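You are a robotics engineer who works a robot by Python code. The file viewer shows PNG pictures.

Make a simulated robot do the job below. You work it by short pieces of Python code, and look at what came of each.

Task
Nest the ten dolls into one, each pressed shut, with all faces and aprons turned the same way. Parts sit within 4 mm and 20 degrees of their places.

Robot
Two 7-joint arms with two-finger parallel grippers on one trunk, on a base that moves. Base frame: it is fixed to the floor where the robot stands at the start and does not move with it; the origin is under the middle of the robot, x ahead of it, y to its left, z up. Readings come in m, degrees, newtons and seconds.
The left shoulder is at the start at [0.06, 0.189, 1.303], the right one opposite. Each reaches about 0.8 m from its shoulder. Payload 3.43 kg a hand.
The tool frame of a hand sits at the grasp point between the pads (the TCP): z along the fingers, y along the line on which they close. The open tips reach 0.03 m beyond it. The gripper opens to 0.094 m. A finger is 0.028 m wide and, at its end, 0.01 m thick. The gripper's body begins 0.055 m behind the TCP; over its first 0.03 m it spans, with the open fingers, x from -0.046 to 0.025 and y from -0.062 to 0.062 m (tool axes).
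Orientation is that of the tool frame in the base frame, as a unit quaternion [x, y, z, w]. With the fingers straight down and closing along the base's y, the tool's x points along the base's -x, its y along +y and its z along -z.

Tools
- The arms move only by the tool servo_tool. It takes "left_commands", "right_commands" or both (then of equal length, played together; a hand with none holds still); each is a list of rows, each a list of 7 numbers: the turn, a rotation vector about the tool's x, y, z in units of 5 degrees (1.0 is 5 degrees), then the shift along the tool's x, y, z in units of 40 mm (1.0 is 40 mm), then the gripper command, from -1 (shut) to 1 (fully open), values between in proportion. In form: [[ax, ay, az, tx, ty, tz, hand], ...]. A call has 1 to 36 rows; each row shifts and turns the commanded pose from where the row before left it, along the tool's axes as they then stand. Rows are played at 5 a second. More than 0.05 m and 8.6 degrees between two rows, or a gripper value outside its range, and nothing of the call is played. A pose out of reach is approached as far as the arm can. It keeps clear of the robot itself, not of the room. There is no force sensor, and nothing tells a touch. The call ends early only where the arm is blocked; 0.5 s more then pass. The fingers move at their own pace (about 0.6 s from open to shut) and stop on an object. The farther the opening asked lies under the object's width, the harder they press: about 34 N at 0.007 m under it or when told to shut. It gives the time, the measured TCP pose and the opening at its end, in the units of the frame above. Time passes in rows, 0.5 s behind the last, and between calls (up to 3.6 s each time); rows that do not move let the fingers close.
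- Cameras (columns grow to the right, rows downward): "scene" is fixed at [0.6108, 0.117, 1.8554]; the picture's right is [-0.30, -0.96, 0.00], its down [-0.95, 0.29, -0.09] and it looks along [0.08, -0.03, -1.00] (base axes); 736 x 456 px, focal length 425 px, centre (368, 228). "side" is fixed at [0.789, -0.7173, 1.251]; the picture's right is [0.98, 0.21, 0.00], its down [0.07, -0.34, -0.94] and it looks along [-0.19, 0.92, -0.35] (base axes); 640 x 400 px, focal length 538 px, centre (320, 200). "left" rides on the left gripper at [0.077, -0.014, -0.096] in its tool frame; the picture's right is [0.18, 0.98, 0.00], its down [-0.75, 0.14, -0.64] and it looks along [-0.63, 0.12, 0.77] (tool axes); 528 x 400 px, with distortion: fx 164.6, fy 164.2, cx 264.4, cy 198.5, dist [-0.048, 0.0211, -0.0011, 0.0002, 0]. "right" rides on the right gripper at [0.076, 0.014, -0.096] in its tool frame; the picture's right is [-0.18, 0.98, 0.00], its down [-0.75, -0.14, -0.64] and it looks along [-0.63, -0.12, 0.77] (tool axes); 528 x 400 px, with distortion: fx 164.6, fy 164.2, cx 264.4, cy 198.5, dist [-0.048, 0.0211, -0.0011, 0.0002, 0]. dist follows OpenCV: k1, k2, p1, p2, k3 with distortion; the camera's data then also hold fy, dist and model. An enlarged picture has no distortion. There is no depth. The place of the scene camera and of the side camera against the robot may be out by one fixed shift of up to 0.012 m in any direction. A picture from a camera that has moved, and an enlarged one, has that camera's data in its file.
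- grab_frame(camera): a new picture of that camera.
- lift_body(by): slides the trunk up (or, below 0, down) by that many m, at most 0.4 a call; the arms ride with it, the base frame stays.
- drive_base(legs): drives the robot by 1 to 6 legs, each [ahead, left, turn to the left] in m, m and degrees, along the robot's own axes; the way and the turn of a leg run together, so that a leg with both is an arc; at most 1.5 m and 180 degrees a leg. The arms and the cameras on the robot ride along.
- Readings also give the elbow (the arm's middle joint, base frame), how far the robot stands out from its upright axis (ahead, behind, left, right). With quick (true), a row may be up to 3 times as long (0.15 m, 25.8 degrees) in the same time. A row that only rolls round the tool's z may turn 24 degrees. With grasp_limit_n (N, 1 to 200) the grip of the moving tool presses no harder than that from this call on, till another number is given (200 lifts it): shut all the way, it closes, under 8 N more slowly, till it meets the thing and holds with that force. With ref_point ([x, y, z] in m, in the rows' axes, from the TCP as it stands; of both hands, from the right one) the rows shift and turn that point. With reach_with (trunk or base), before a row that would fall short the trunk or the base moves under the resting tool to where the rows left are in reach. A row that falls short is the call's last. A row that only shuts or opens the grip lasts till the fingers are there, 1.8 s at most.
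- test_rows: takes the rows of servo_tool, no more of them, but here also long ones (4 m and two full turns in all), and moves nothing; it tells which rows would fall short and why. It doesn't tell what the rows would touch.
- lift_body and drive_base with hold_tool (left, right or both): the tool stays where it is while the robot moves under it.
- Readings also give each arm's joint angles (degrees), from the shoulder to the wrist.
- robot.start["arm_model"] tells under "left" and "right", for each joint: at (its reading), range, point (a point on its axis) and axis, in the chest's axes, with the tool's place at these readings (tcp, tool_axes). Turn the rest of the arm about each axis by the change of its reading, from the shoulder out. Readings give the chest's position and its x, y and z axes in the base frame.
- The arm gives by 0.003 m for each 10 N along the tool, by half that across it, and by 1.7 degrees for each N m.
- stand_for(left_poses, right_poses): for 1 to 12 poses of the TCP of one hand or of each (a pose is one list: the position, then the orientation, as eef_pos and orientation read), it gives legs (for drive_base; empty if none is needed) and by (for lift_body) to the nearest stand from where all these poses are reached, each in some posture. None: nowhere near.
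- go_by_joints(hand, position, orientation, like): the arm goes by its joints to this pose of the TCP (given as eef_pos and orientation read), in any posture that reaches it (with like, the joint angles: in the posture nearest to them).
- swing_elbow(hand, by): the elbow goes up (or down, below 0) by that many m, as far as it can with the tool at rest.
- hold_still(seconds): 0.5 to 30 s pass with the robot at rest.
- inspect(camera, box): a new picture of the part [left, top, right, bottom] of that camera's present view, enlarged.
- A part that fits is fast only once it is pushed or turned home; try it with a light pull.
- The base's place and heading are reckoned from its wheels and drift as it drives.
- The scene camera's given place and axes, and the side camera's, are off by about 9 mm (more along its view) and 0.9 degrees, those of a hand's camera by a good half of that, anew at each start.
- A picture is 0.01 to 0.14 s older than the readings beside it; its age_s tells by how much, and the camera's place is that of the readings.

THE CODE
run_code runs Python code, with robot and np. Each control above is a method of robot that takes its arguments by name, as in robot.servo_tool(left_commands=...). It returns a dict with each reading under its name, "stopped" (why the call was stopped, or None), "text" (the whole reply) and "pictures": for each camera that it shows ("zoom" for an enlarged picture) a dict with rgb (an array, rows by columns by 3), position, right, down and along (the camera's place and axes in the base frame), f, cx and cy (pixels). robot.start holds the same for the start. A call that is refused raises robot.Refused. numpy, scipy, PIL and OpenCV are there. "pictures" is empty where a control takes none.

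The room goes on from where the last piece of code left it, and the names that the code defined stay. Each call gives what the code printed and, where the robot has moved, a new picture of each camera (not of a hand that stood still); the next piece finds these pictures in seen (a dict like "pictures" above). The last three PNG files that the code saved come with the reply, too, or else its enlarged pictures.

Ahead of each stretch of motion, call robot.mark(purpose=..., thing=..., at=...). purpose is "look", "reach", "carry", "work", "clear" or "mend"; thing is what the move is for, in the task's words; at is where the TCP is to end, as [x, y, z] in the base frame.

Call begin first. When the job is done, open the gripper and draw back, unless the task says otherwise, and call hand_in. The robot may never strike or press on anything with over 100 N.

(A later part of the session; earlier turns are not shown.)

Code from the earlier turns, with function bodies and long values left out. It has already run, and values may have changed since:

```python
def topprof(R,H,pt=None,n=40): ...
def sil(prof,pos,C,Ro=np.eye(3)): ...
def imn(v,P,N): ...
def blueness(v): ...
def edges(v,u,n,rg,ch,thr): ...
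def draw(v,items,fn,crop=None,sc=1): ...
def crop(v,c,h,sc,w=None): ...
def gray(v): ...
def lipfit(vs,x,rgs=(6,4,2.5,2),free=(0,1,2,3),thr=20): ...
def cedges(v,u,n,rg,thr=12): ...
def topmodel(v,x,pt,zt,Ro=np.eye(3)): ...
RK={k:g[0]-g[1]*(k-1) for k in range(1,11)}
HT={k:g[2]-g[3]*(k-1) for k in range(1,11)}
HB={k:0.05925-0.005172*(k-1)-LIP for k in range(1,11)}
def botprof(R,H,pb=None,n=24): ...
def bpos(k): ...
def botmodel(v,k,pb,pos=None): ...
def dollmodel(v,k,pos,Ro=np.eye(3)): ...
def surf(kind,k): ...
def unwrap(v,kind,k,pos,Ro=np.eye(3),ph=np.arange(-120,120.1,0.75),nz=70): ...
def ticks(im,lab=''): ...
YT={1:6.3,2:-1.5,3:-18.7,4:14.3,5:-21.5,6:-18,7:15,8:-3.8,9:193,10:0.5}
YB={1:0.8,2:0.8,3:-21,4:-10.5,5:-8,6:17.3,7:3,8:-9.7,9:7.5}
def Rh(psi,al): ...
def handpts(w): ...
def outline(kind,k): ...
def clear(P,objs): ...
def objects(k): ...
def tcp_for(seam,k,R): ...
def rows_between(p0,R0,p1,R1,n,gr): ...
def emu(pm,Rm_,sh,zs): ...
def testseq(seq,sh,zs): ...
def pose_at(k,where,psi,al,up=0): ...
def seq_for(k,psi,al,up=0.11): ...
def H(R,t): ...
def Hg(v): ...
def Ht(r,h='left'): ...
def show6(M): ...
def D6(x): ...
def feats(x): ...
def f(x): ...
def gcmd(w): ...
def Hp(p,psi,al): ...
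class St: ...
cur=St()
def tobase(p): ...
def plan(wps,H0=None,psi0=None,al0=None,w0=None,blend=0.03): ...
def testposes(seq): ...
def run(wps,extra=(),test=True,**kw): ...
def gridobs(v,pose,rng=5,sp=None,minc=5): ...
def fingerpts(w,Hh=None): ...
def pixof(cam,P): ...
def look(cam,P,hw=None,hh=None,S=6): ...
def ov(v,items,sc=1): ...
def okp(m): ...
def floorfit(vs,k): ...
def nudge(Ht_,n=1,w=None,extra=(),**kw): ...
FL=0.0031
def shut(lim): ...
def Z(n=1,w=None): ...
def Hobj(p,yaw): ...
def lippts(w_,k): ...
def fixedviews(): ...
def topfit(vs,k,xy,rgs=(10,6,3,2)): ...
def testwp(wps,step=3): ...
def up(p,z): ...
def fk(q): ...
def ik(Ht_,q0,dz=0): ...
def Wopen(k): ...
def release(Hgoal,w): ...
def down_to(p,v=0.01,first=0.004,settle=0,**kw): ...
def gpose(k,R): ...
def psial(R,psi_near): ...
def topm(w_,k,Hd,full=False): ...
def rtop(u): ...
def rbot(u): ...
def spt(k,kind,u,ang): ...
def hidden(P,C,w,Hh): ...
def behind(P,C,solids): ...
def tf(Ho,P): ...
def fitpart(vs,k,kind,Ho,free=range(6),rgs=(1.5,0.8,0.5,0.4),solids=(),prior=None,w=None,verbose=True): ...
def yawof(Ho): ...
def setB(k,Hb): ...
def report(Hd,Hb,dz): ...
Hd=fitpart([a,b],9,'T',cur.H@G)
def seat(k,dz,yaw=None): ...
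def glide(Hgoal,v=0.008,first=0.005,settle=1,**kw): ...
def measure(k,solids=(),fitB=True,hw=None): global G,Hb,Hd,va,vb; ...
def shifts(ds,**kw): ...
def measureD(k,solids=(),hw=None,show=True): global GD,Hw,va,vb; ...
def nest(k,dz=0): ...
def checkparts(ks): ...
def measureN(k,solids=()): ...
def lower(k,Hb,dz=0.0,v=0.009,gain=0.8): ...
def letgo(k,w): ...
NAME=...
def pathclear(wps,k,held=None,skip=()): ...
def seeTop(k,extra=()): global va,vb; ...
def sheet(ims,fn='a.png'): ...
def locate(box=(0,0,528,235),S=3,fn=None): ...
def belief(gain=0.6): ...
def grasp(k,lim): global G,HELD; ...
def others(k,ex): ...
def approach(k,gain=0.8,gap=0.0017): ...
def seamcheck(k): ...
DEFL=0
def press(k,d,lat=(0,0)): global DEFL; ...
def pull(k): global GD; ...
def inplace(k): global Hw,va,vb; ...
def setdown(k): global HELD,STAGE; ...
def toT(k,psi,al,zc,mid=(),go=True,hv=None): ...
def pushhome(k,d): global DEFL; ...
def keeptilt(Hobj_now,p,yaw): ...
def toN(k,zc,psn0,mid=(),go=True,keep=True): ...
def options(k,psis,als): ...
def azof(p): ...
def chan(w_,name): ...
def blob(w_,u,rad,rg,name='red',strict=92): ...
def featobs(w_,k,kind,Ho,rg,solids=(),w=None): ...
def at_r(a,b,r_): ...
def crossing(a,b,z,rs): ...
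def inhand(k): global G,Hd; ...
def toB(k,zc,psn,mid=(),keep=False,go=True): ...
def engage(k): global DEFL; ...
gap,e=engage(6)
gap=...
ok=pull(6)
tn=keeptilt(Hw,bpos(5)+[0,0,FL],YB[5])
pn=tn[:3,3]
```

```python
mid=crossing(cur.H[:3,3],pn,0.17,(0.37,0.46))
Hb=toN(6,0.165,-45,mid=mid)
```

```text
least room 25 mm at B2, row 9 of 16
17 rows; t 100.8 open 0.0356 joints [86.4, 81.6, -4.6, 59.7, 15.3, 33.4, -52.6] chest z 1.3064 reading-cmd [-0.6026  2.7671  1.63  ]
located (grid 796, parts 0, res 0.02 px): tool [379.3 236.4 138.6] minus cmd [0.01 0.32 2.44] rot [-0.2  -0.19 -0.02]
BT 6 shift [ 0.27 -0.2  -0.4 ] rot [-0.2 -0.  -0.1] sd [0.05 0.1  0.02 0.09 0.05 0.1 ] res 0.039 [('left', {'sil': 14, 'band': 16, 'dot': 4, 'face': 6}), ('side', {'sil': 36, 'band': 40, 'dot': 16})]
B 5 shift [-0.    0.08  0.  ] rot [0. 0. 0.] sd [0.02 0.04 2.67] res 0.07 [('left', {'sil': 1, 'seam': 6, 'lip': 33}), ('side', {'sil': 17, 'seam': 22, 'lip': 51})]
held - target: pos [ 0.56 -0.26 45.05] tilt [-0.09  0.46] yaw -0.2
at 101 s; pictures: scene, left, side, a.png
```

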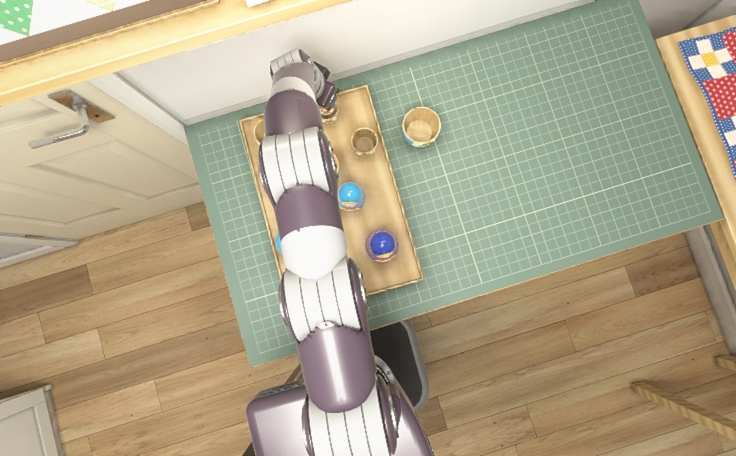

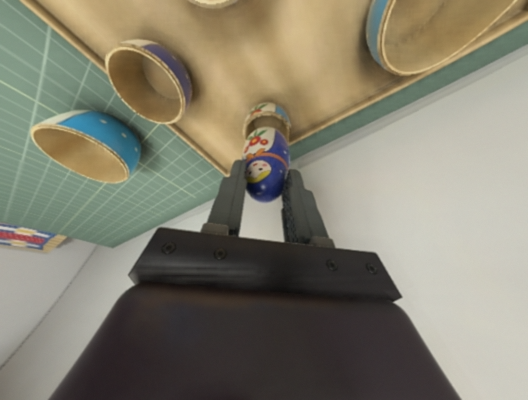

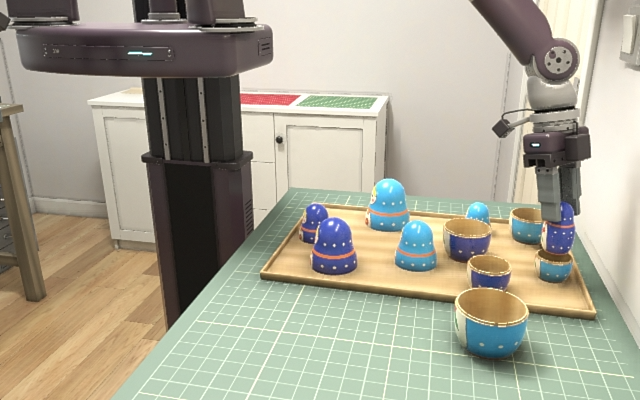

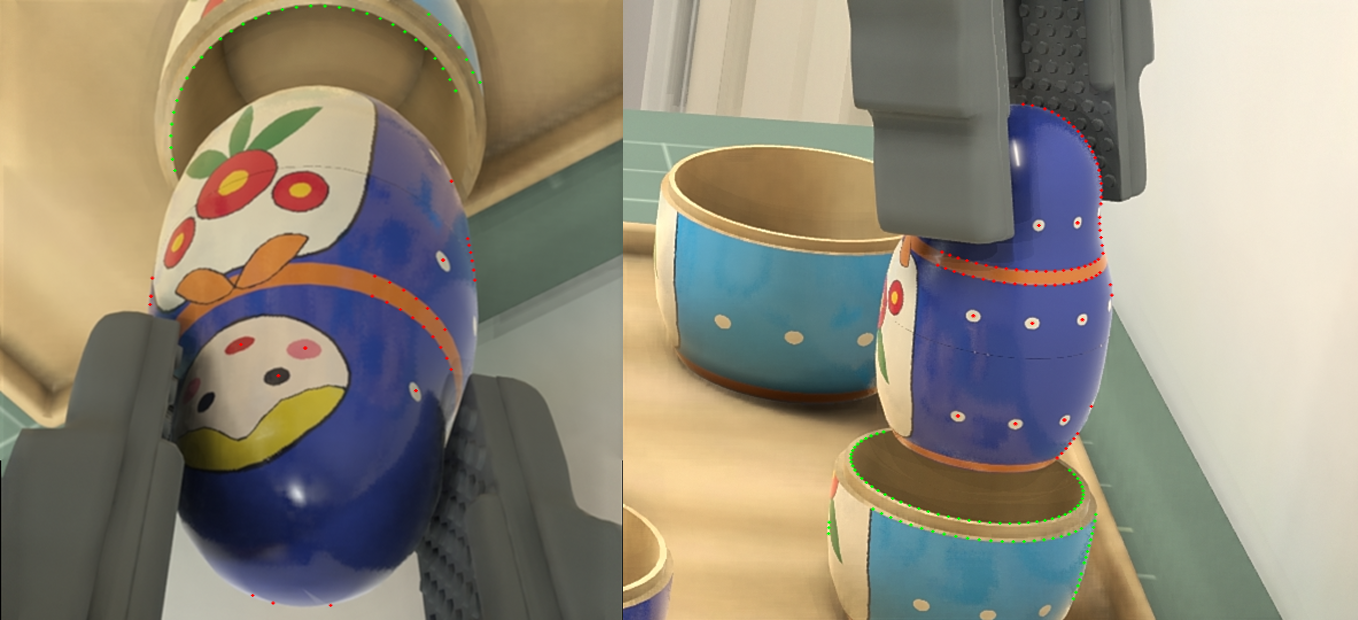

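```python
r=lower(6,Hb,v=0.012,dz=-0.0002);locate();Hb=inplace(6)
```

```text
5 rows; t 102.3 open 0.0356 joints [86.5, 90.0, -4.9, 51.5, 15.5, 33.6, -52.8]
located (grid 401, parts 0, res 0.02 px): tool [379.7 237.3  93.8] minus cmd [0.79 0.88 0.4 ] rot [-0.1  -0.03  0.04]
BT 6 shift [ 0.05 -0.52  0.  ] rot [ 0.  -0.  -0.3] sd [0.03 0.03 0.1 ] res 0.047 [('left', {'sil': 7, 'band': 7, 'dot': 4, 'face': 6}), ('side', {'sil': 26, 'band': 40, 'dot': 10})]
B 5 shift [-0.15  0.36  0.  ] rot [0.  0.  0.4] sd [0.03 0.03 0.1 ] res 0.121 [('left', {'sil': 7, 'seam': 9, 'lip': 26}), ('side', {'sil': 15, 'dot': 6, 'seam': 22, 'lip': 32})]
held - target: pos [ 1.19 -0.33  0.21] tilt [-0.11  0.56] yaw -0.8
at 102 s; pictures: scene, left, side, a.png
```

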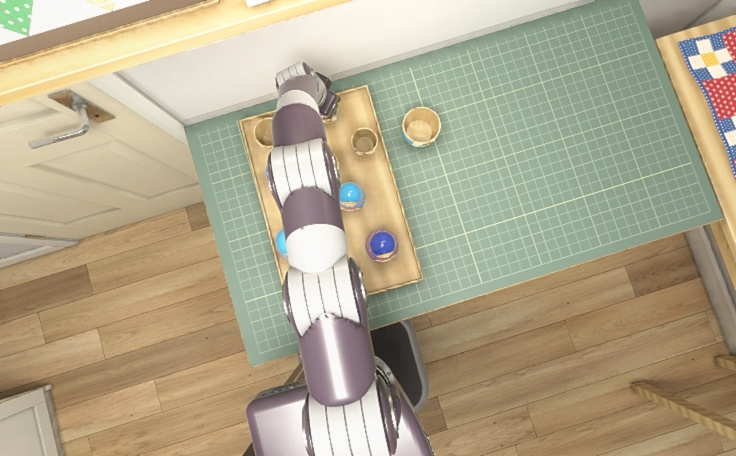

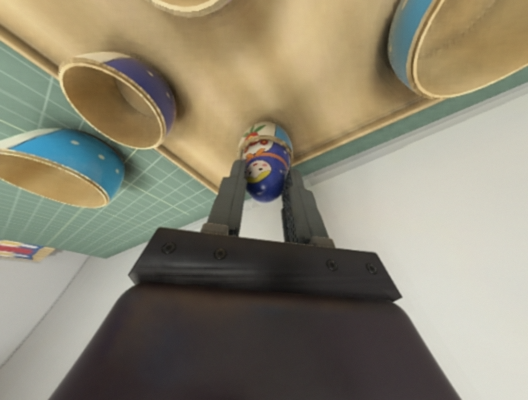

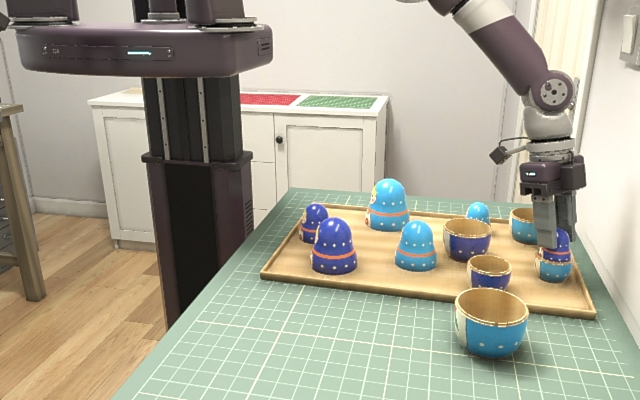

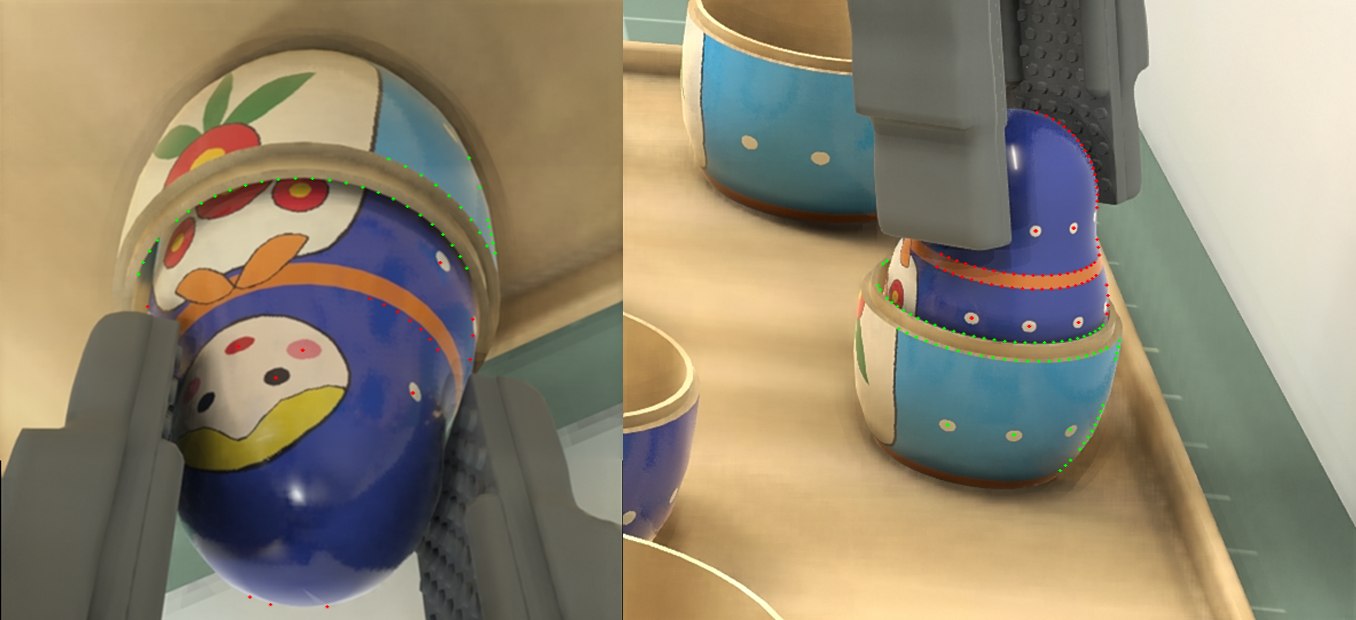

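```python
setdown(6)
toT(5,-35,10,0.145)
```

```text
1 rows; t 102.9 open 0.0356 joints [86.5, 89.6, -4.7, 52.0, 15.5, 33.2, -52.8]
t 103.6 opening 0.0557
least room 39 mm at B2, row 11 of 11
room to the set doll 8.8 mm
12 rows; t 106.3 open 0.0557 joints [105.0, 67.4, 11.1, 81.2, 28.6, 15.6, -75.4] chest z 1.3067 reading-cmd [-2.0873  1.5732  0.611 ]
located (grid 351, parts 0, res 0.04 px): tool [269.3 400.1 101.5] minus cmd [-0.52  0.76  0.27] rot [-0.02  0.24 -0.16]
T 5 shift [0.07 0.1  0.  ] rot [ 0.   0.  -0.9] sd [0.03 0.03 0.1 ] res 0.082 [('left', {'sil': 50, 'band': 9, 'face': 8}), ('side', {'sil': 32, 'band': 4, 'dot': 4})]
BT 6 shift [0.98 0.   0.63] rot [ 0.   0.  -0.6] sd [0.03 0.02 0.1 ] res 0.036 [('side', {'sil': 43, 'band': 40, 'dot': 12, 'face': 4})]
at 106 s; pictures: scene, left, side, a.png
```

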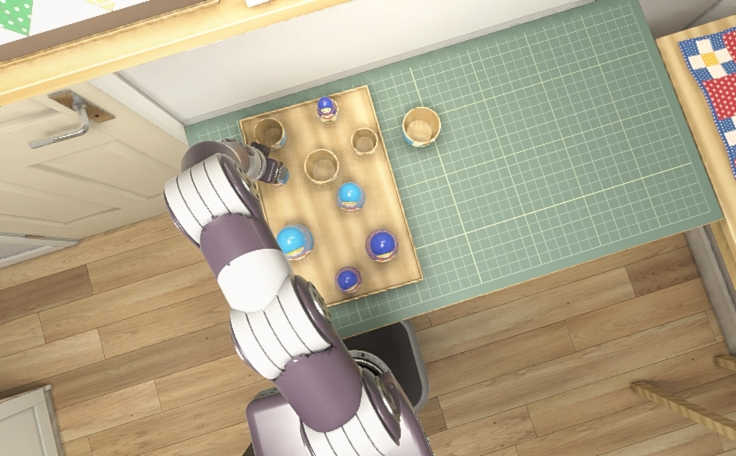

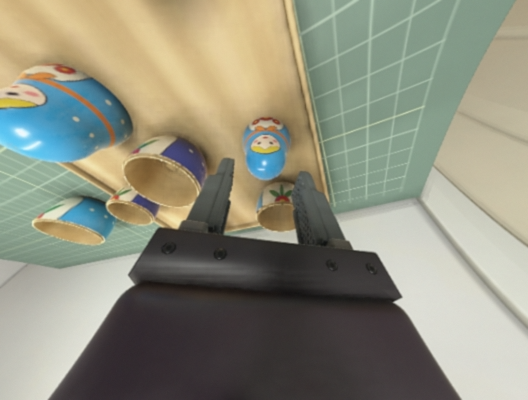

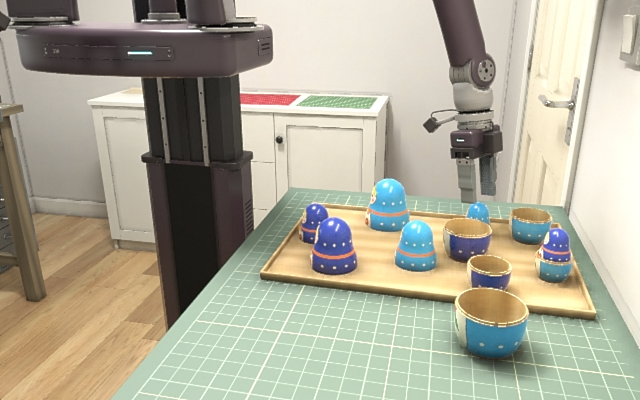

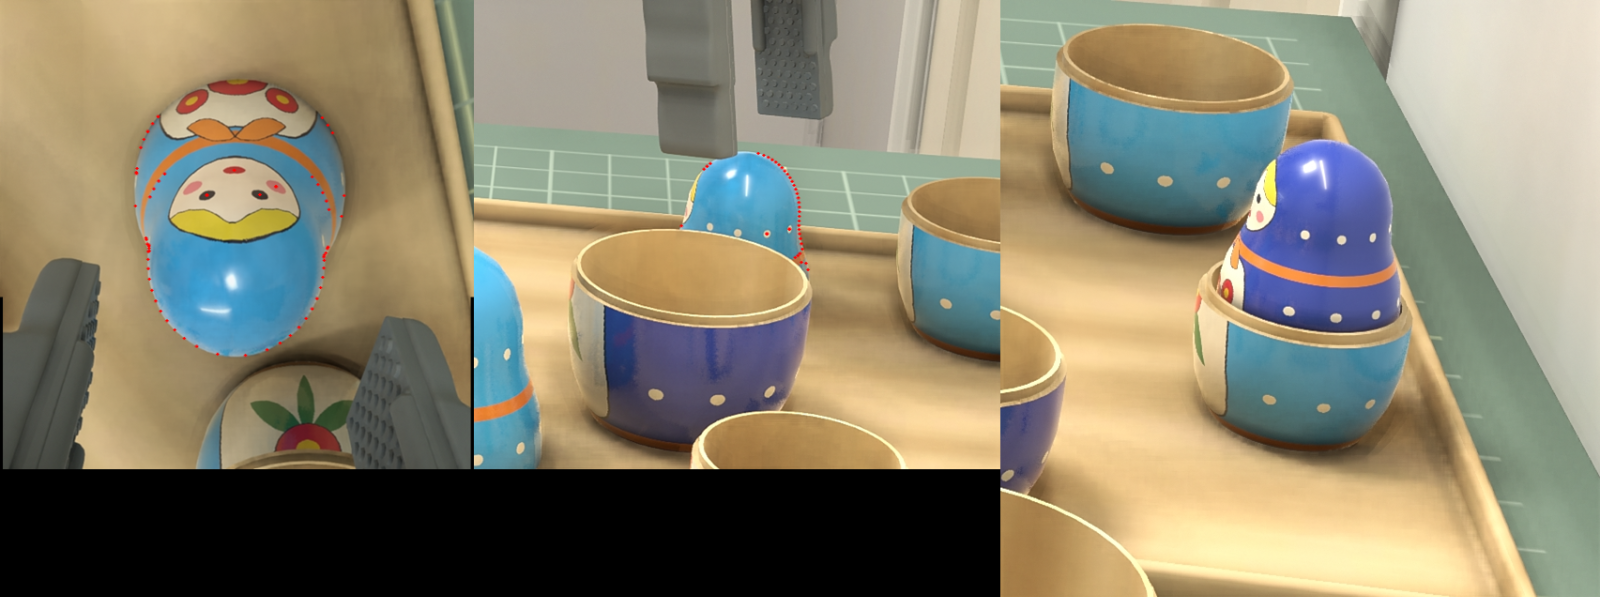

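```python
def checknest(k):
    c=bpos(k-1)+[0,0,HB[k-1]];a=look('scene',c,35,30);b=look('side',c,max(40,RK[k]*1300),max(30,RK[k]*2100))
    Hn=fitpart([a,b],k,'BT',Hobj(bpos(k-1)+[0,0,FL],YB[k-1]),solids=others(k-1,()))
    Hb_=fitpart([a,b],k-1,'B',Hobj(bpos(k-1),YB[k-1]),free=(0,1,5),solids=others(k-1,('B%d'%(k-1),))+[('T',k,Hn@H(np.eye(3),[0,0,HB[k]]))]);report(Hn,Hb_,0);return Hn,Hb_
Hn,Hb_=checknest(6);setB(5,Hb_)
grasp(5,34)
inhand(5)
toB(5,0.14,-22)
```

```text
BT 6 shift [ 0.82 -0.15  0.36] rot [-0.5  0.2 -0.5] sd [0.09 0.15 0.04 0.15 0.08 0.11] res 0.063 [('scene', {'sil': 27, 'band': 27, 'face': 10}), ('side', {'sil': 43, 'band': 40, 'dot': 12, 'face': 4})]
B 5 shift [ 0.19 -0.38  0.  ] rot [ 0.   0.  -0.5] sd [0.02 0.02 0.08] res 0.058 [('scene', {'sil': 14, 'seam': 9, 'lip': 45}), ('side', {'sil': 27, 'dot': 6, 'seam': 22, 'lip': 41})]
held - target: pos [0.63 0.22 3.46] tilt [0.21 0.49] yaw 0.1
4 rows; t 107.6 open 0.0557 joints [104.9, 73.7, 11.7, 75.2, 30.3, 14.8, -76.9]
located (grid 243, parts 0, res 0.04 px): tool [270.1 399.2  63.1] minus cmd [ 0.26 -0.52 -0.79] rot [0.01 0.04 0.03]
head in tool [ 0.01  0.15 29.19]
t 108.6 opening 0.0415 None
located (grid 246, parts 0, res 0.04 px): tool [270.7 398.9  63.5] minus cmd [ 0.86 -0.81 -0.46] rot [-0.02  0.19 -0.01]
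T 5 shift [-0.16 -0.09 -0.27] rot [0.2 0.1 0.8] sd [0.09 0.07 0.04 0.11 0.13 0.11] res 0.062 [('left', {'sil': 30, 'band': 6, 'face': 10}), ('side', {'sil': 28, 'band': 4, 'dot': 4})]
tilt [ 0.3  -0.17]
least room 30 mm at B3, row 2 of 10
rim to inner doll 14.3 mm
11 rows; t 111.0 open 0.0415 joints [83.9, 78.2, -2.3, 59.6, 4.2, 34.5, -16.7] chest z 1.3059 reading-cmd [-1.0556  0.9793 -0.4811]
located (grid 355, parts 0, res 0.03 px): tool [377.7 233.6 152.6] minus cmd [-0.99 -0.62  0.21] rot [ 0.21 -0.28  0.03]
T 5 shift [ 0.14 -0.12 -0.07] rot [-0.3  0.   0.4] sd [0.05 0.05 0.03 0.09 0.08 0.09] res 0.047 [('left', {'sil': 26, 'band': 5, 'face': 8}), ('side', {'sil': 54, 'band': 39, 'dot': 8})]
B 5 shift [-0.    0.09  0.  ] rot [0. 0. 0.] sd [0.02 0.03 2.67] res 0.063 [('left', {'sil': 10, 'seam': 7, 'lip': 34}), ('side', {'sil': 11, 'seam': 22, 'lip': 40})]
held - target: pos [-0.56 -0.61 53.08] tilt [-0.27  0.05] yaw 0.4
at 111 s; pictures: scene, left, side, a.png
```

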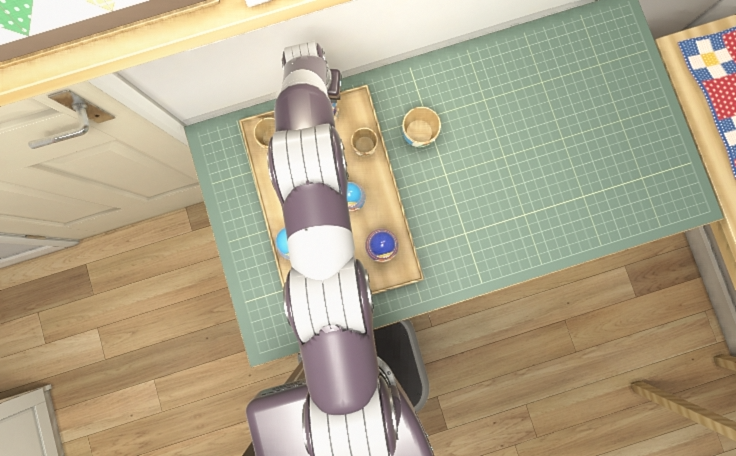

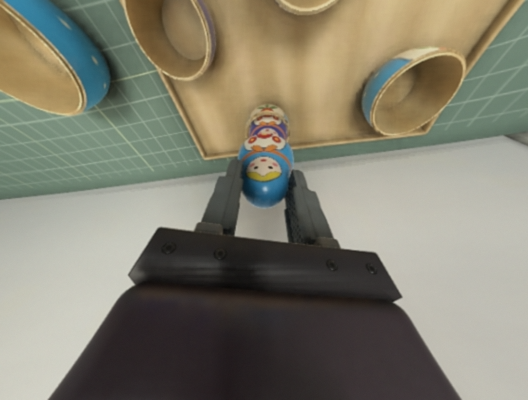

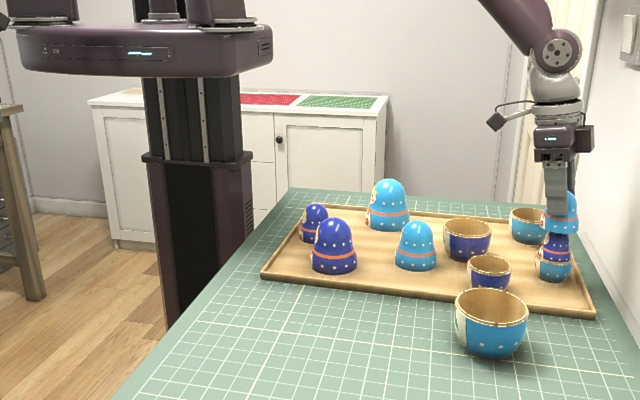

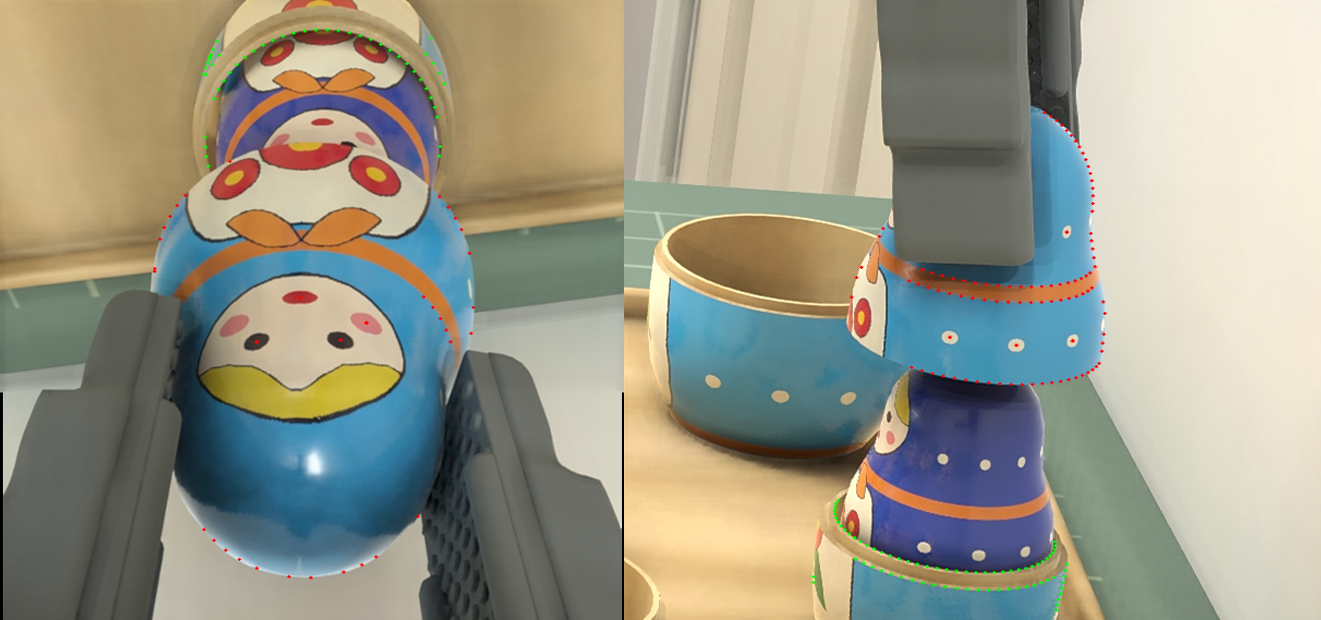

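```python
FL=0.0034
def closeit(k,d):
    approach(k,gain=0.7,gap=0.0012);e=bpos(k)[:2]-Hd[:2,3];gap=Hd[2,3]-bpos(k)[2]-HB[k]
    assert np.linalg.norm(e)<0.0025 and 0.002<gap<0.007
    if np.linalg.norm(e)<0.0008: return pushhome(k,d)
    gap,e=engage(k);print('gap',gap,'off',e)
    if np.linalg.norm(e)<0.0013 and gap<0.002: return press(k,d+gap,e*0.7)
gap=closeit(5,0.0055)
```

```text
6 rows; t 112.6 open 0.0415 joints [83.9, 86.8, -2.6, 51.8, 4.2, 34.1, -16.8]
located (grid 244, parts 0, res 0.03 px): tool [378.5 233.3 103.6] minus cmd [ 0.45 -0.71 -0.11] rot [-0.01  0.02  0.  ]
T 5 shift [ 0.02 -0.04 -0.15] rot [ 0.  -0.1 -0.1] sd [0.05 0.05 0.04 0.1  0.08 0.1 ] res 0.052 [('left', {'sil': 25, 'band': 6, 'face': 10}), ('side', {'sil': 56, 'band': 38, 'dot': 8})]
B 5 shift [ 0.04 -0.04  0.  ] rot [ 0.   0.  -0.1] sd [0.04 0.04 0.12] res 0.043 [('left', {'sil': 14, 'seam': 4}), ('side', {'sil': 25, 'dot': 6, 'seam': 22})]
held - target: pos [ 0.13 -0.9   3.94] tilt [-0.33  0.03] yaw 0.3
3 rows; t 113.4 open 0.0415 joints [84.1, 87.5, -2.6, 51.1, 4.3, 34.2, -17.0]
located (grid 237, parts 0, res 0.03 px): tool [378.7 235.  100.5] minus cmd [0.13 1.07 0.18] rot [-0.01 -0.01  0.01]
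T 5 shift [-0.03  0.04  0.06] rot [-0. -0. -0.] sd [0.05 0.06 0.04 0.1  0.09 0.11] res 0.047 [('left', {'sil': 22, 'band': 6, 'face': 10}), ('side', {'sil': 54, 'band': 38, 'dot': 8})]
B 5 shift [ 0.   -0.09  0.  ] rot [ 0.   0.  -0.1] sd [0.04 0.04 0.11] res 0.051 [('left', {'sil': 11, 'seam': 2}), ('side', {'sil': 25, 'dot': 6, 'seam': 22})]
held - target: pos [0.3  0.87 0.94] tilt [-0.36  0.05] yaw 0.4
gap 0.0009361491525958082 off [-0.0003 -0.0008]
3 rows; t 114.3 open 0.0415 joints [84.1, 88.3, -2.8, 50.2, 4.4, 34.3, -17.0]
located (grid 235, parts 0, res 0.03 px): tool [378.5 234.6  99.2] minus cmd [0.04 0.13 5.09] rot [-0.13 -0.27  0.01]
deflection 5.1 mm
T 5 shift [-0.23 -0.24  0.02] rot [-0.2  0.6 -0.2] sd [0.06 0.08 0.04 0.12 0.09 0.12] res 0.04 [('left', {'sil': 16, 'band': 3, 'face': 10}), ('side', {'sil': 32, 'band': 38, 'dot': 8})]
B 5 shift [0.37 0.6  0.  ] rot [0.  0.  0.5] sd [0.07 0.08 2.73] res 0.054 [('left', {'sil': 14}), ('side', {'sil': 24})]
held - target: pos [-0.19 -0.61 -0.37] tilt [-0.06  0.37] yaw -0.4
at 114 s; pictures: scene, left, side, a.png
```

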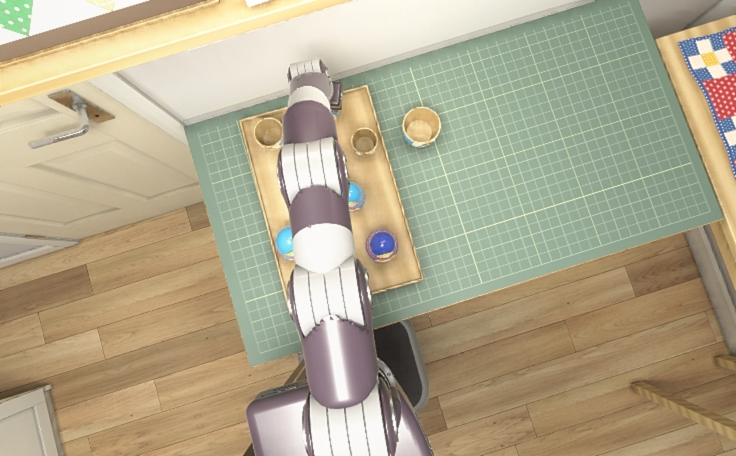

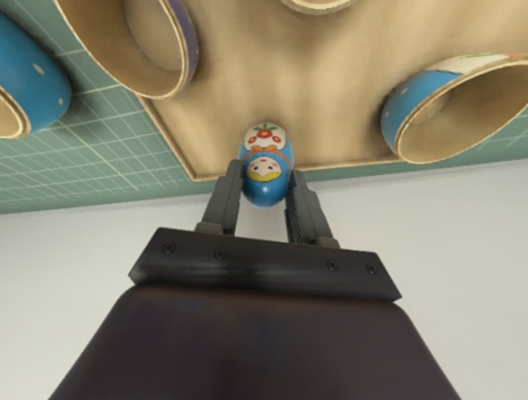

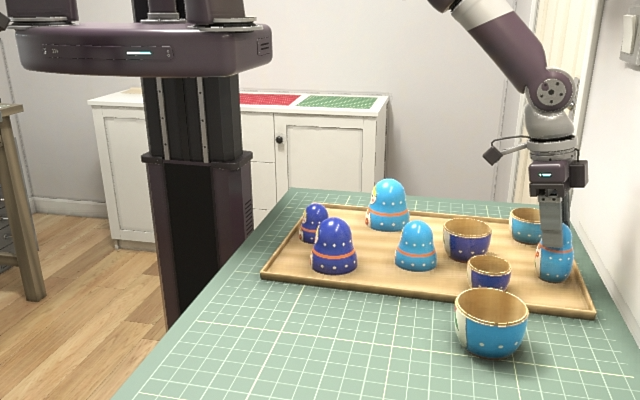

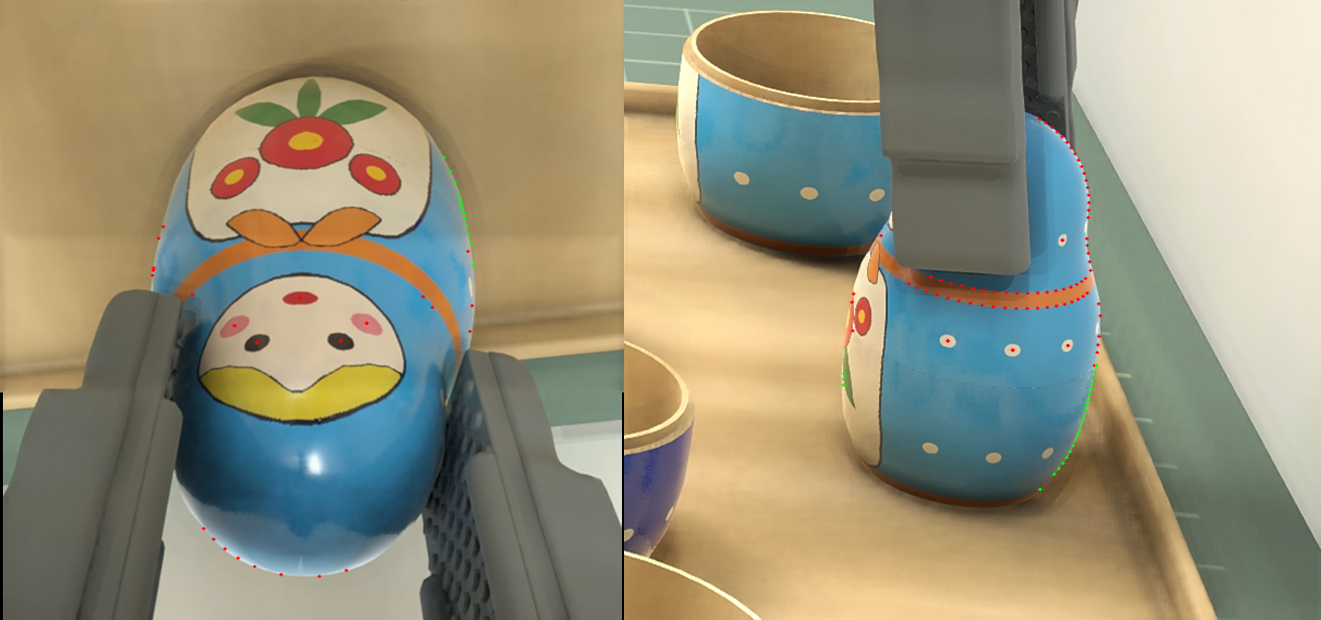

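```python
ok=pull(5)
if ok: Hb=toN(5,0.16,-24)
```

```text
3 rows; t 115.5 open 0.0415 joints [83.9, 84.2, -2.0, 53.8, 4.2, 34.0, -16.8]
located (grid 266, parts 0, res 0.03 px): tool [378.  233.7 116.3] minus cmd [-0.48 -0.86  0.12] rot [ 0.15  0.28 -0.02]
BT 5 shift [ 0.13  0.   -0.21] rot [-0.   0.   0.3] sd [0.06 0.09 0.03 0.08 0.05 0.08] res 0.053 [('left', {'sil': 35, 'band': 1, 'face': 10}), ('side', {'sil': 49, 'band': 38, 'dot': 14})]
B 5 shift [ 0.    0.   -0.05] rot [0. 0. 0.] sd [0.03] res 0.059 [('left', {'sil': 12}), ('side', {'sil': 20, 'dot': 6})]
base above tray 16.5 features 38
least room 54 mm at B2, row 7 of 7
8 rows; t 117.4 open 0.0412 joints [74.4, 61.1, 9.6, 84.1, 4.4, 15.1, -10.9] chest z 1.307 reading-cmd [-0.0394  0.8584 -0.3029]
located (grid 961, parts 0, res 0.03 px): tool [275.8 172.  150.9] minus cmd [ 0.06  0.12 -0.2 ] rot [ 0.05  0.04 -0.  ]
BT 5 shift [-0.2   0.44  0.18] rot [ 0.2 -0.1  0.1] sd [0.05 0.08 0.04 0.08 0.04 0.08] res 0.049 [('left', {'sil': 34, 'band': 6, 'face': 10}), ('side', {'sil': 52, 'band': 41, 'dot': 16})]
B 4 shift [0.   0.02 0.  ] rot [0. 0. 0.] sd [0.02 0.04 2.67] res 0.058 [('left', {'seam': 3, 'lip': 32}), ('side', {'sil': 13, 'seam': 24, 'lip': 48})]
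held - target: pos [-0.21  0.61 47.9 ] tilt [ 0.28 -0.05] yaw 0.1
at 117 s; pictures: scene, left, side, a.png
```

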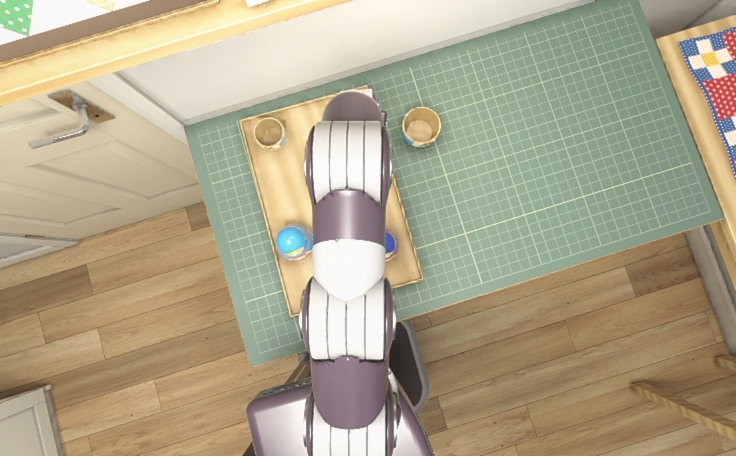

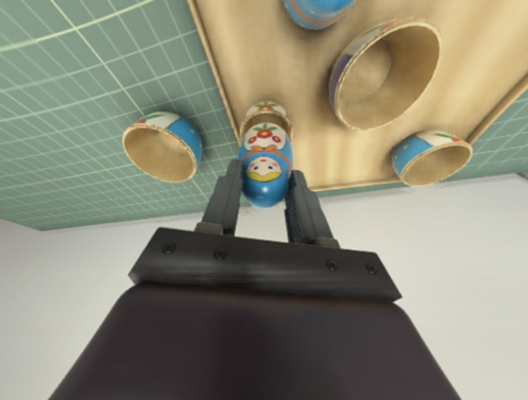

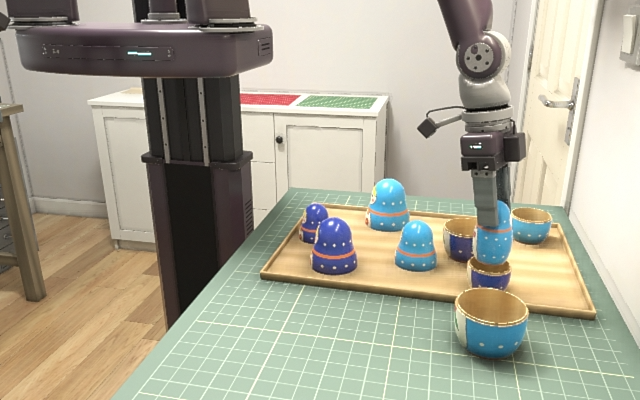

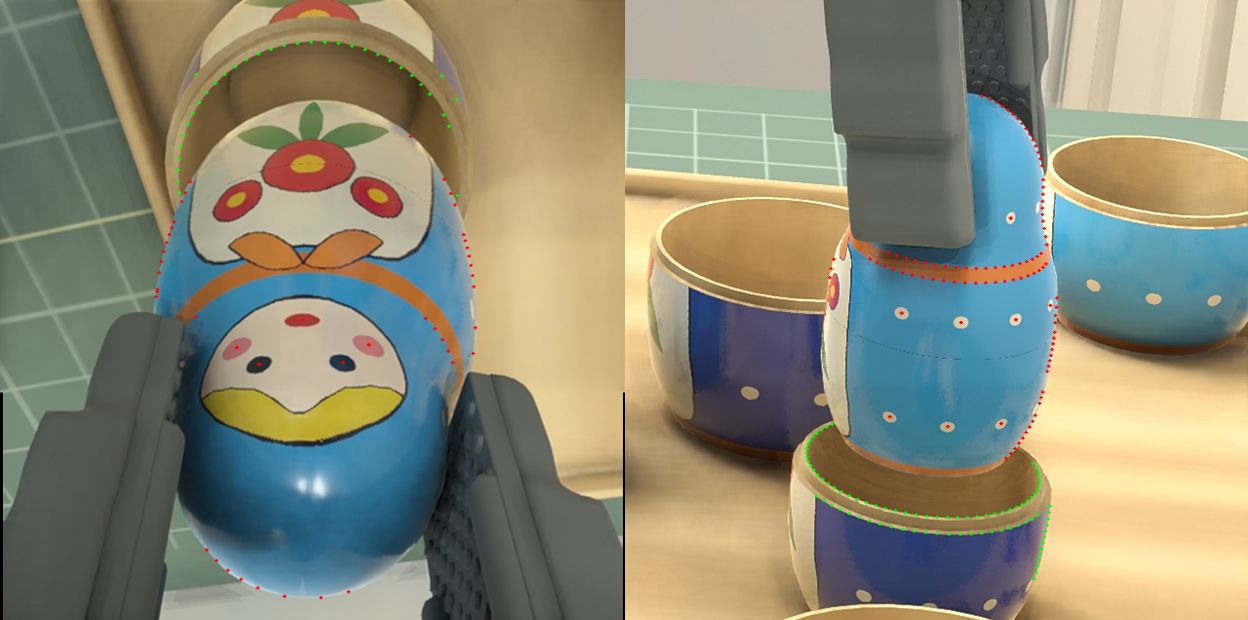

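```python
r=lower(5,Hb,v=0.013,dz=-0.0002);locate();Hb=inplace(5)
def chain(k,psi,al,zc,z2,z3,m1=(),m2=(),m3=()):
    pg,_=pose_at(k,'T',psi,al);pB=psi+YB[k]-YT[k];pb,_=pose_at(k,'B',pB,al);p0=cur.H[:3,3];hov=FL+HB[k+1]+HT[k+1]-HB[k]+0.02
    w=[dict(p=up(p0,zc))]+list(m1)+[dict(p=up(pg,zc),psi=psi,al=al),dict(p=pg,n=3),dict(p=up(pg,z2))]+list(m2)+[dict(p=up(pb,max(z2,pb[2]+hov)),psi=pB),dict(p=pb,n=3)]
    if k>1:
        pN=psi+YB[k-1]-YT[k];pn,_=pose_at(k,'N',pN,al);hov=HB[k-1]+0.022
        w+=[dict(p=up(pb,z3))]+list(m3)+[dict(p=up(pn,max(z3,pn[2]+hov)),psi=pN),dict(p=pn,n=3)]
    return w
p0=cur.H[:3,3]
for psi,al in [(-10,0),(-25,0),(0,0),(-5,3)]:
    m1=[dict(p=[0.21,0.2,0.165],al=0)]
    print(psi,al,testwp(chain(4,psi,al,0.165,0.17,0.18,m1=m1),2))
```

```text
5 rows; t 118.6 open 0.0412 joints [74.3, 68.5, 10.4, 78.4, 5.2, 12.7, -11.5]
located (grid 687, parts 0, res 0.03 px): tool [275.1 171.  103.1] minus cmd [-0.72 -0.48  0.25] rot [-0.07 -0.03 -0.03]
BT 5 shift [ 0.13 -0.25  0.  ] rot [-0.   0.  -0.3] sd [0.02 0.03 0.07] res 0.045 [('left', {'sil': 16, 'band': 1, 'face': 8}), ('side', {'sil': 30, 'band': 41, 'dot': 10})]
B 4 shift [ 0.05 -0.29  0.  ] rot [ 0.   0.  -0.3] sd [0.03 0.04 0.1 ] res 0.033 [('left', {'seam': 1, 'lip': 11}), ('side', {'sil': 13, 'dot': 2, 'seam': 24, 'lip': 36})]
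held - target: pos [-0.74 -0.41  0.06] tilt [0.25 0.02] yaw 0.1
-10 0 (19, 'every row is in reach')
-25 0 (19, 'every row is in reach')
0 0 (19, 'every row is in reach')
-5 3 (19, 'every row is in reach')
at 119 s; pictures: scene, left, side, a.png
```

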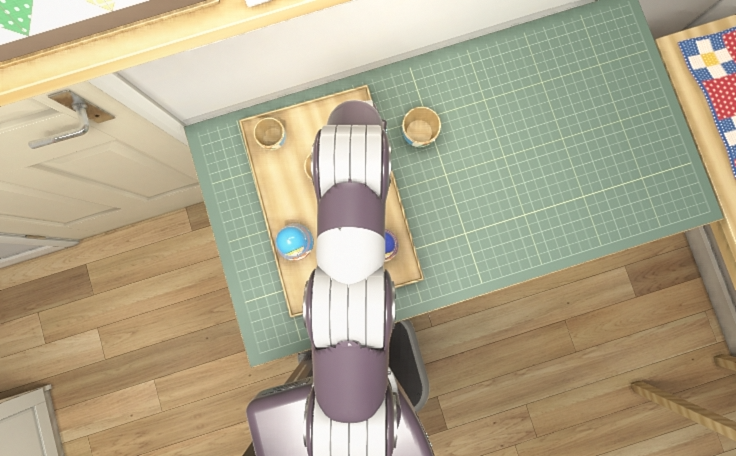

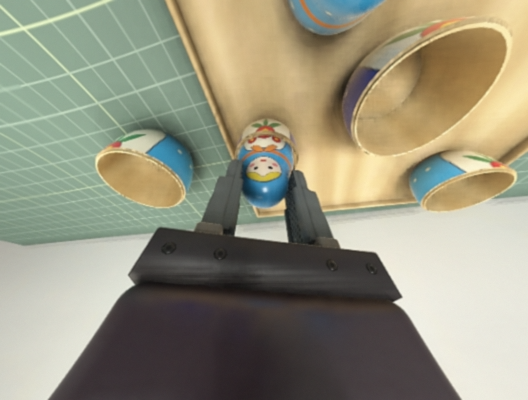

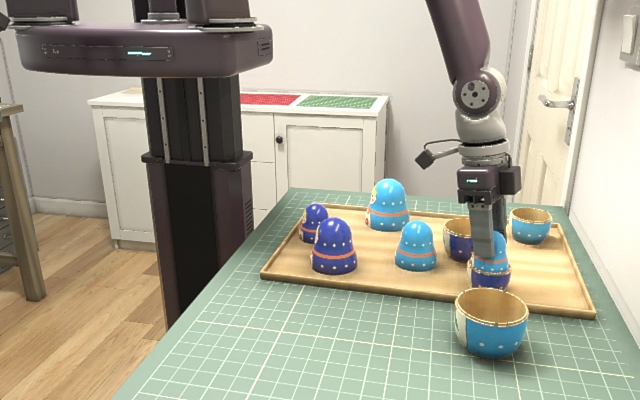

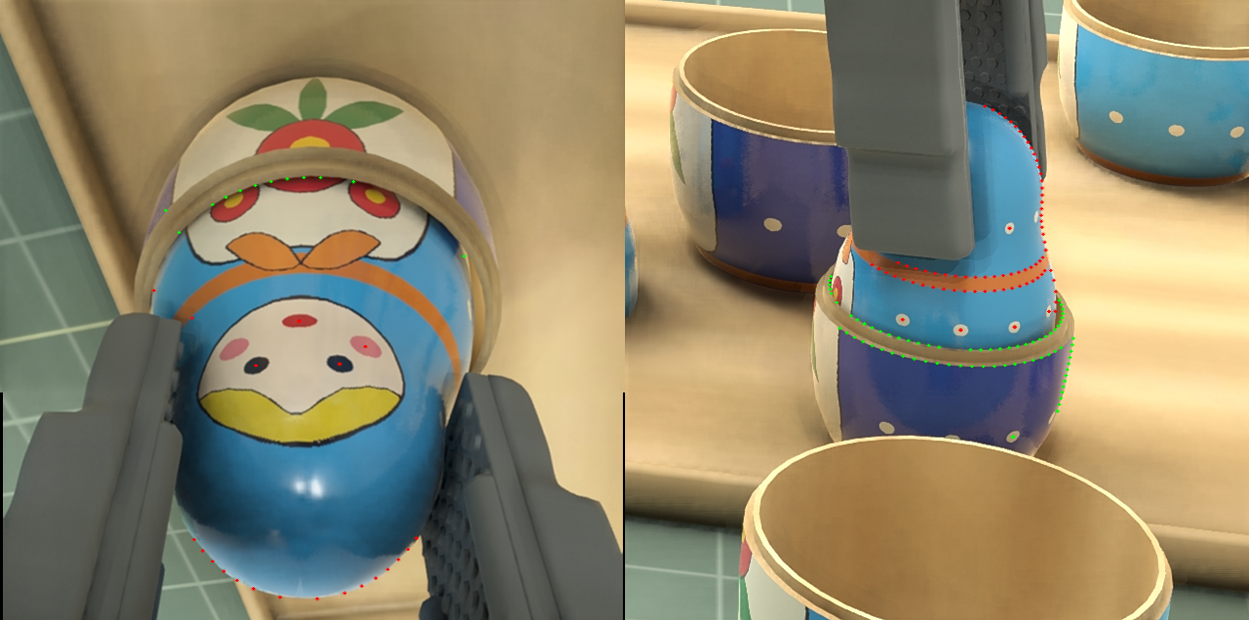

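```python
setdown(5)
toT(4,-15,0,0.16,mid=[dict(p=[0.215,0.198,0.16],al=0,psi=-22)])
```

```text
t 119.4 opening 0.0622
least room 42 mm at B2, row 0 of 14
room to the set doll 9.3 mm
15 rows; t 122.5 open 0.0622 joints [85.6, 50.1, 39.3, 123.5, -0.3, -32.9, -8.2] chest z 1.3114 reading-cmd [-0.9888  0.1867 -0.2917]
located (grid 856, parts 0, res 0.04 px): tool [-21.8 303.9 109.3] minus cmd [ 0.38 -0.93 -0.83] rot [-0.12 -0.02  0.07]
T 4 shift [-0.14  0.21  0.  ] rot [0.  0.  0.9] sd [0.05 0.04 0.11] res 0.058 [('left', {'sil': 17, 'band': 7, 'face': 6}), ('side', {'sil': 36, 'band': 16, 'dot': 6, 'face': 2})]
BT 5 shift [-0.64  0.    0.08] rot [0.  0.  0.2] sd [0.03 0.02 0.09] res 0.036 [('side', {'sil': 43, 'band': 44, 'dot': 14})]
at 123 s; pictures: scene, left, side, a.png
```

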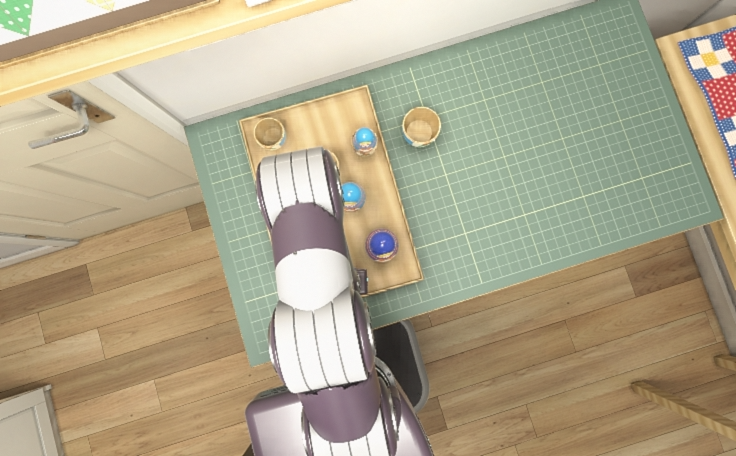

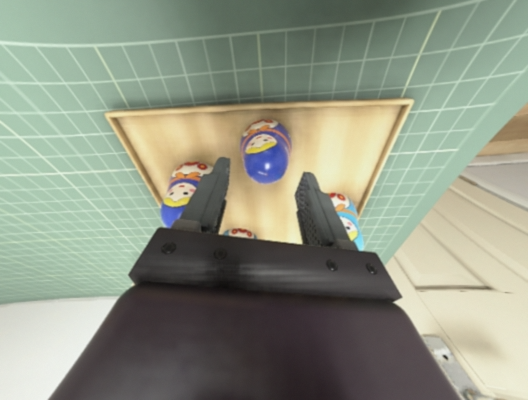

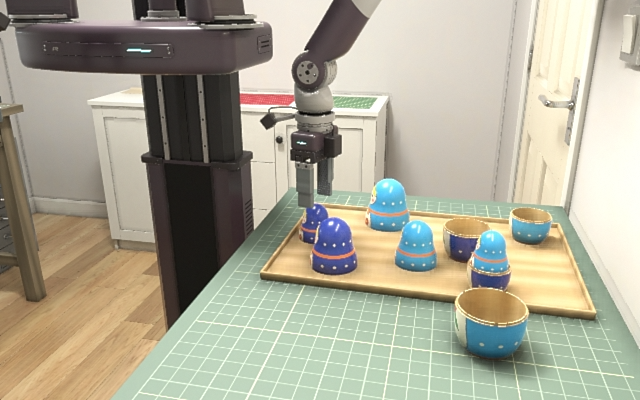

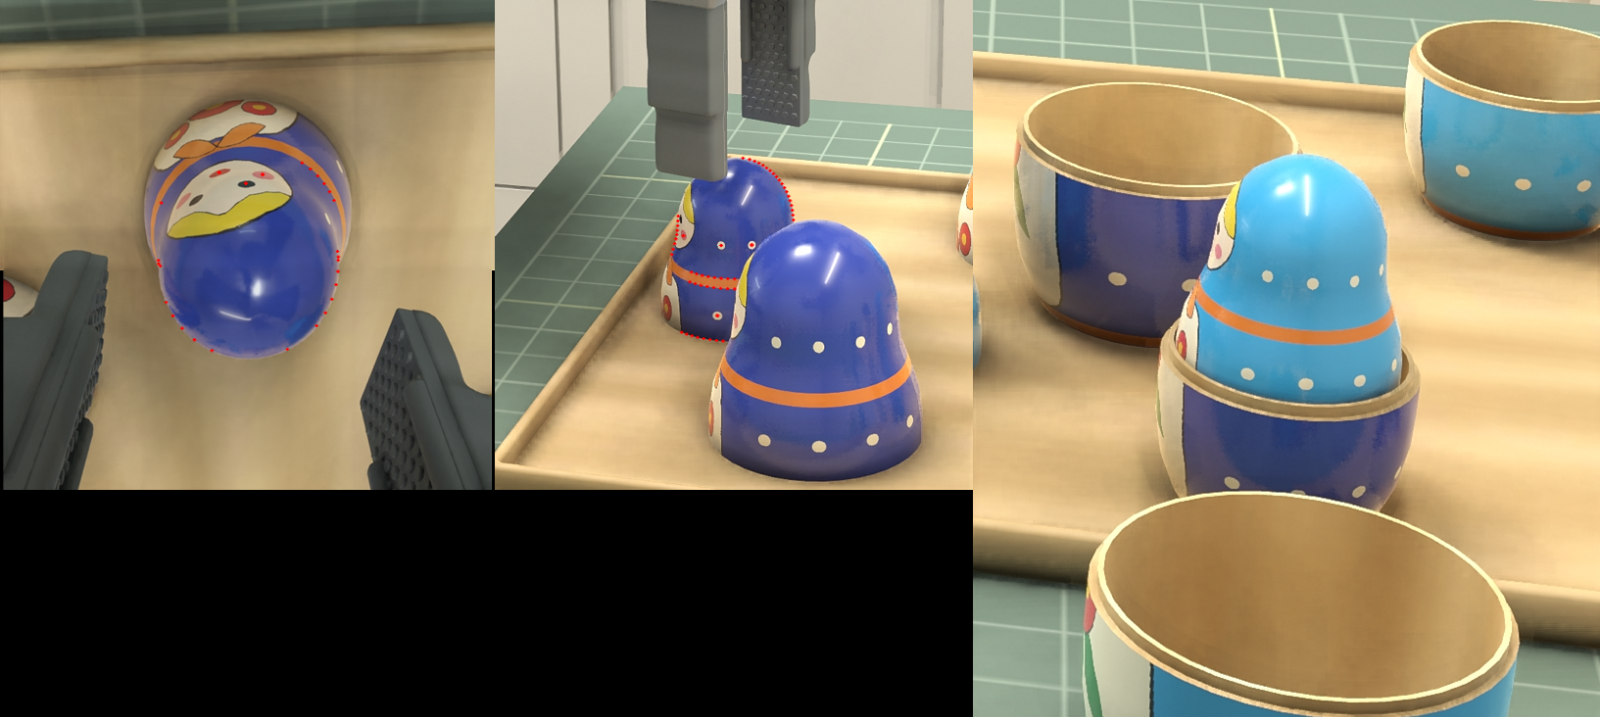

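```python
Hn,Hb_=checknest(5);setB(4,Hb_)
grasp(4,34)
inhand(4)
toB(4,0.15,-40,keep=True)
```

```text
BT 5 shift [-0.78 -0.45  0.13] rot [-0.2  0.1  0.4] sd [0.1  0.15 0.04 0.12 0.08 0.1 ] res 0.052 [('scene', {'sil': 19, 'band': 27, 'face': 4}), ('side', {'sil': 44, 'band': 44, 'dot': 14})]
B 4 shift [-0.03  0.22  0.  ] rot [0.  0.  0.1] sd [0.03 0.04 0.11] res 0.065 [('scene', {'seam': 3, 'lip': 36}), ('side', {'sil': 13, 'dot': 2, 'seam': 24, 'lip': 39})]
held - target: pos [-0.75 -0.67  3.53] tilt [0.07 0.19] yaw 0.2
5 rows; t 123.9 open 0.0622 joints [86.2, 56.8, 40.6, 116.8, -0.3, -34.2, -8.8]
located (grid 537, parts 0, res 0.05 px): tool [-21.9 305.4  68. ] minus cmd [ 0.29  0.73 -0.64] rot [-0.   -0.06 -0.  ]
head in tool [ 0.37 -0.47 29.36]
t 124.9 opening 0.0486 None
located (grid 539, parts 0, res 0.05 px): tool [-22.4 305.1  68.4] minus cmd [-0.22  0.42 -0.2 ] rot [ 0.07  0.09 -0.  ]
T 4 shift [ 0.61 -0.07 -0.1 ] rot [0.2 0.1 0.1] sd [0.08 0.13 0.07 0.2  0.13 0.09] res 0.037 [('left', {'sil': 13, 'band': 10, 'face': 8}), ('side', {'sil': 22, 'band': 16, 'dot': 4})]
tilt [ 0.26 -0.25]
least room 26 mm at T2, row 6 of 14
rim to inner doll 15.4 mm
15 rows; t 128.2 open 0.0486 joints [73.9, 63.8, 5.1, 76.2, -0.3, 34.6, -21.2] chest z 1.3029 reading-cmd [-1.7925  2.4345 -0.005 ]
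located (grid 1108, parts 0, res 0.03 px): tool [279.7 170.3 171.4] minus cmd [-0.52  1.15  0.3 ] rot [ 0.11 -0.35  0.1 ]
T 4 shift [ 0.19 -0.34 -0.27] rot [-0.3  0.1 -0.1] sd [0.05 0.05 0.03 0.08 0.06 0.07] res 0.039 [('left', {'sil': 19, 'band': 6, 'face': 8}), ('side', {'sil': 49, 'band': 43, 'dot': 12})]
B 4 shift [-0.03 -0.14  0.  ] rot [0. 0. 0.] sd [0.03 0.05 2.67] res 0.047 [('left', {'lip': 16}), ('side', {'sil': 6, 'seam': 24, 'lip': 37})]
held - target: pos [ 0.08  1.07 61.76] tilt [-0.11 -0.12] yaw 0.0
at 128 s; pictures: scene, left, side, a.png
```

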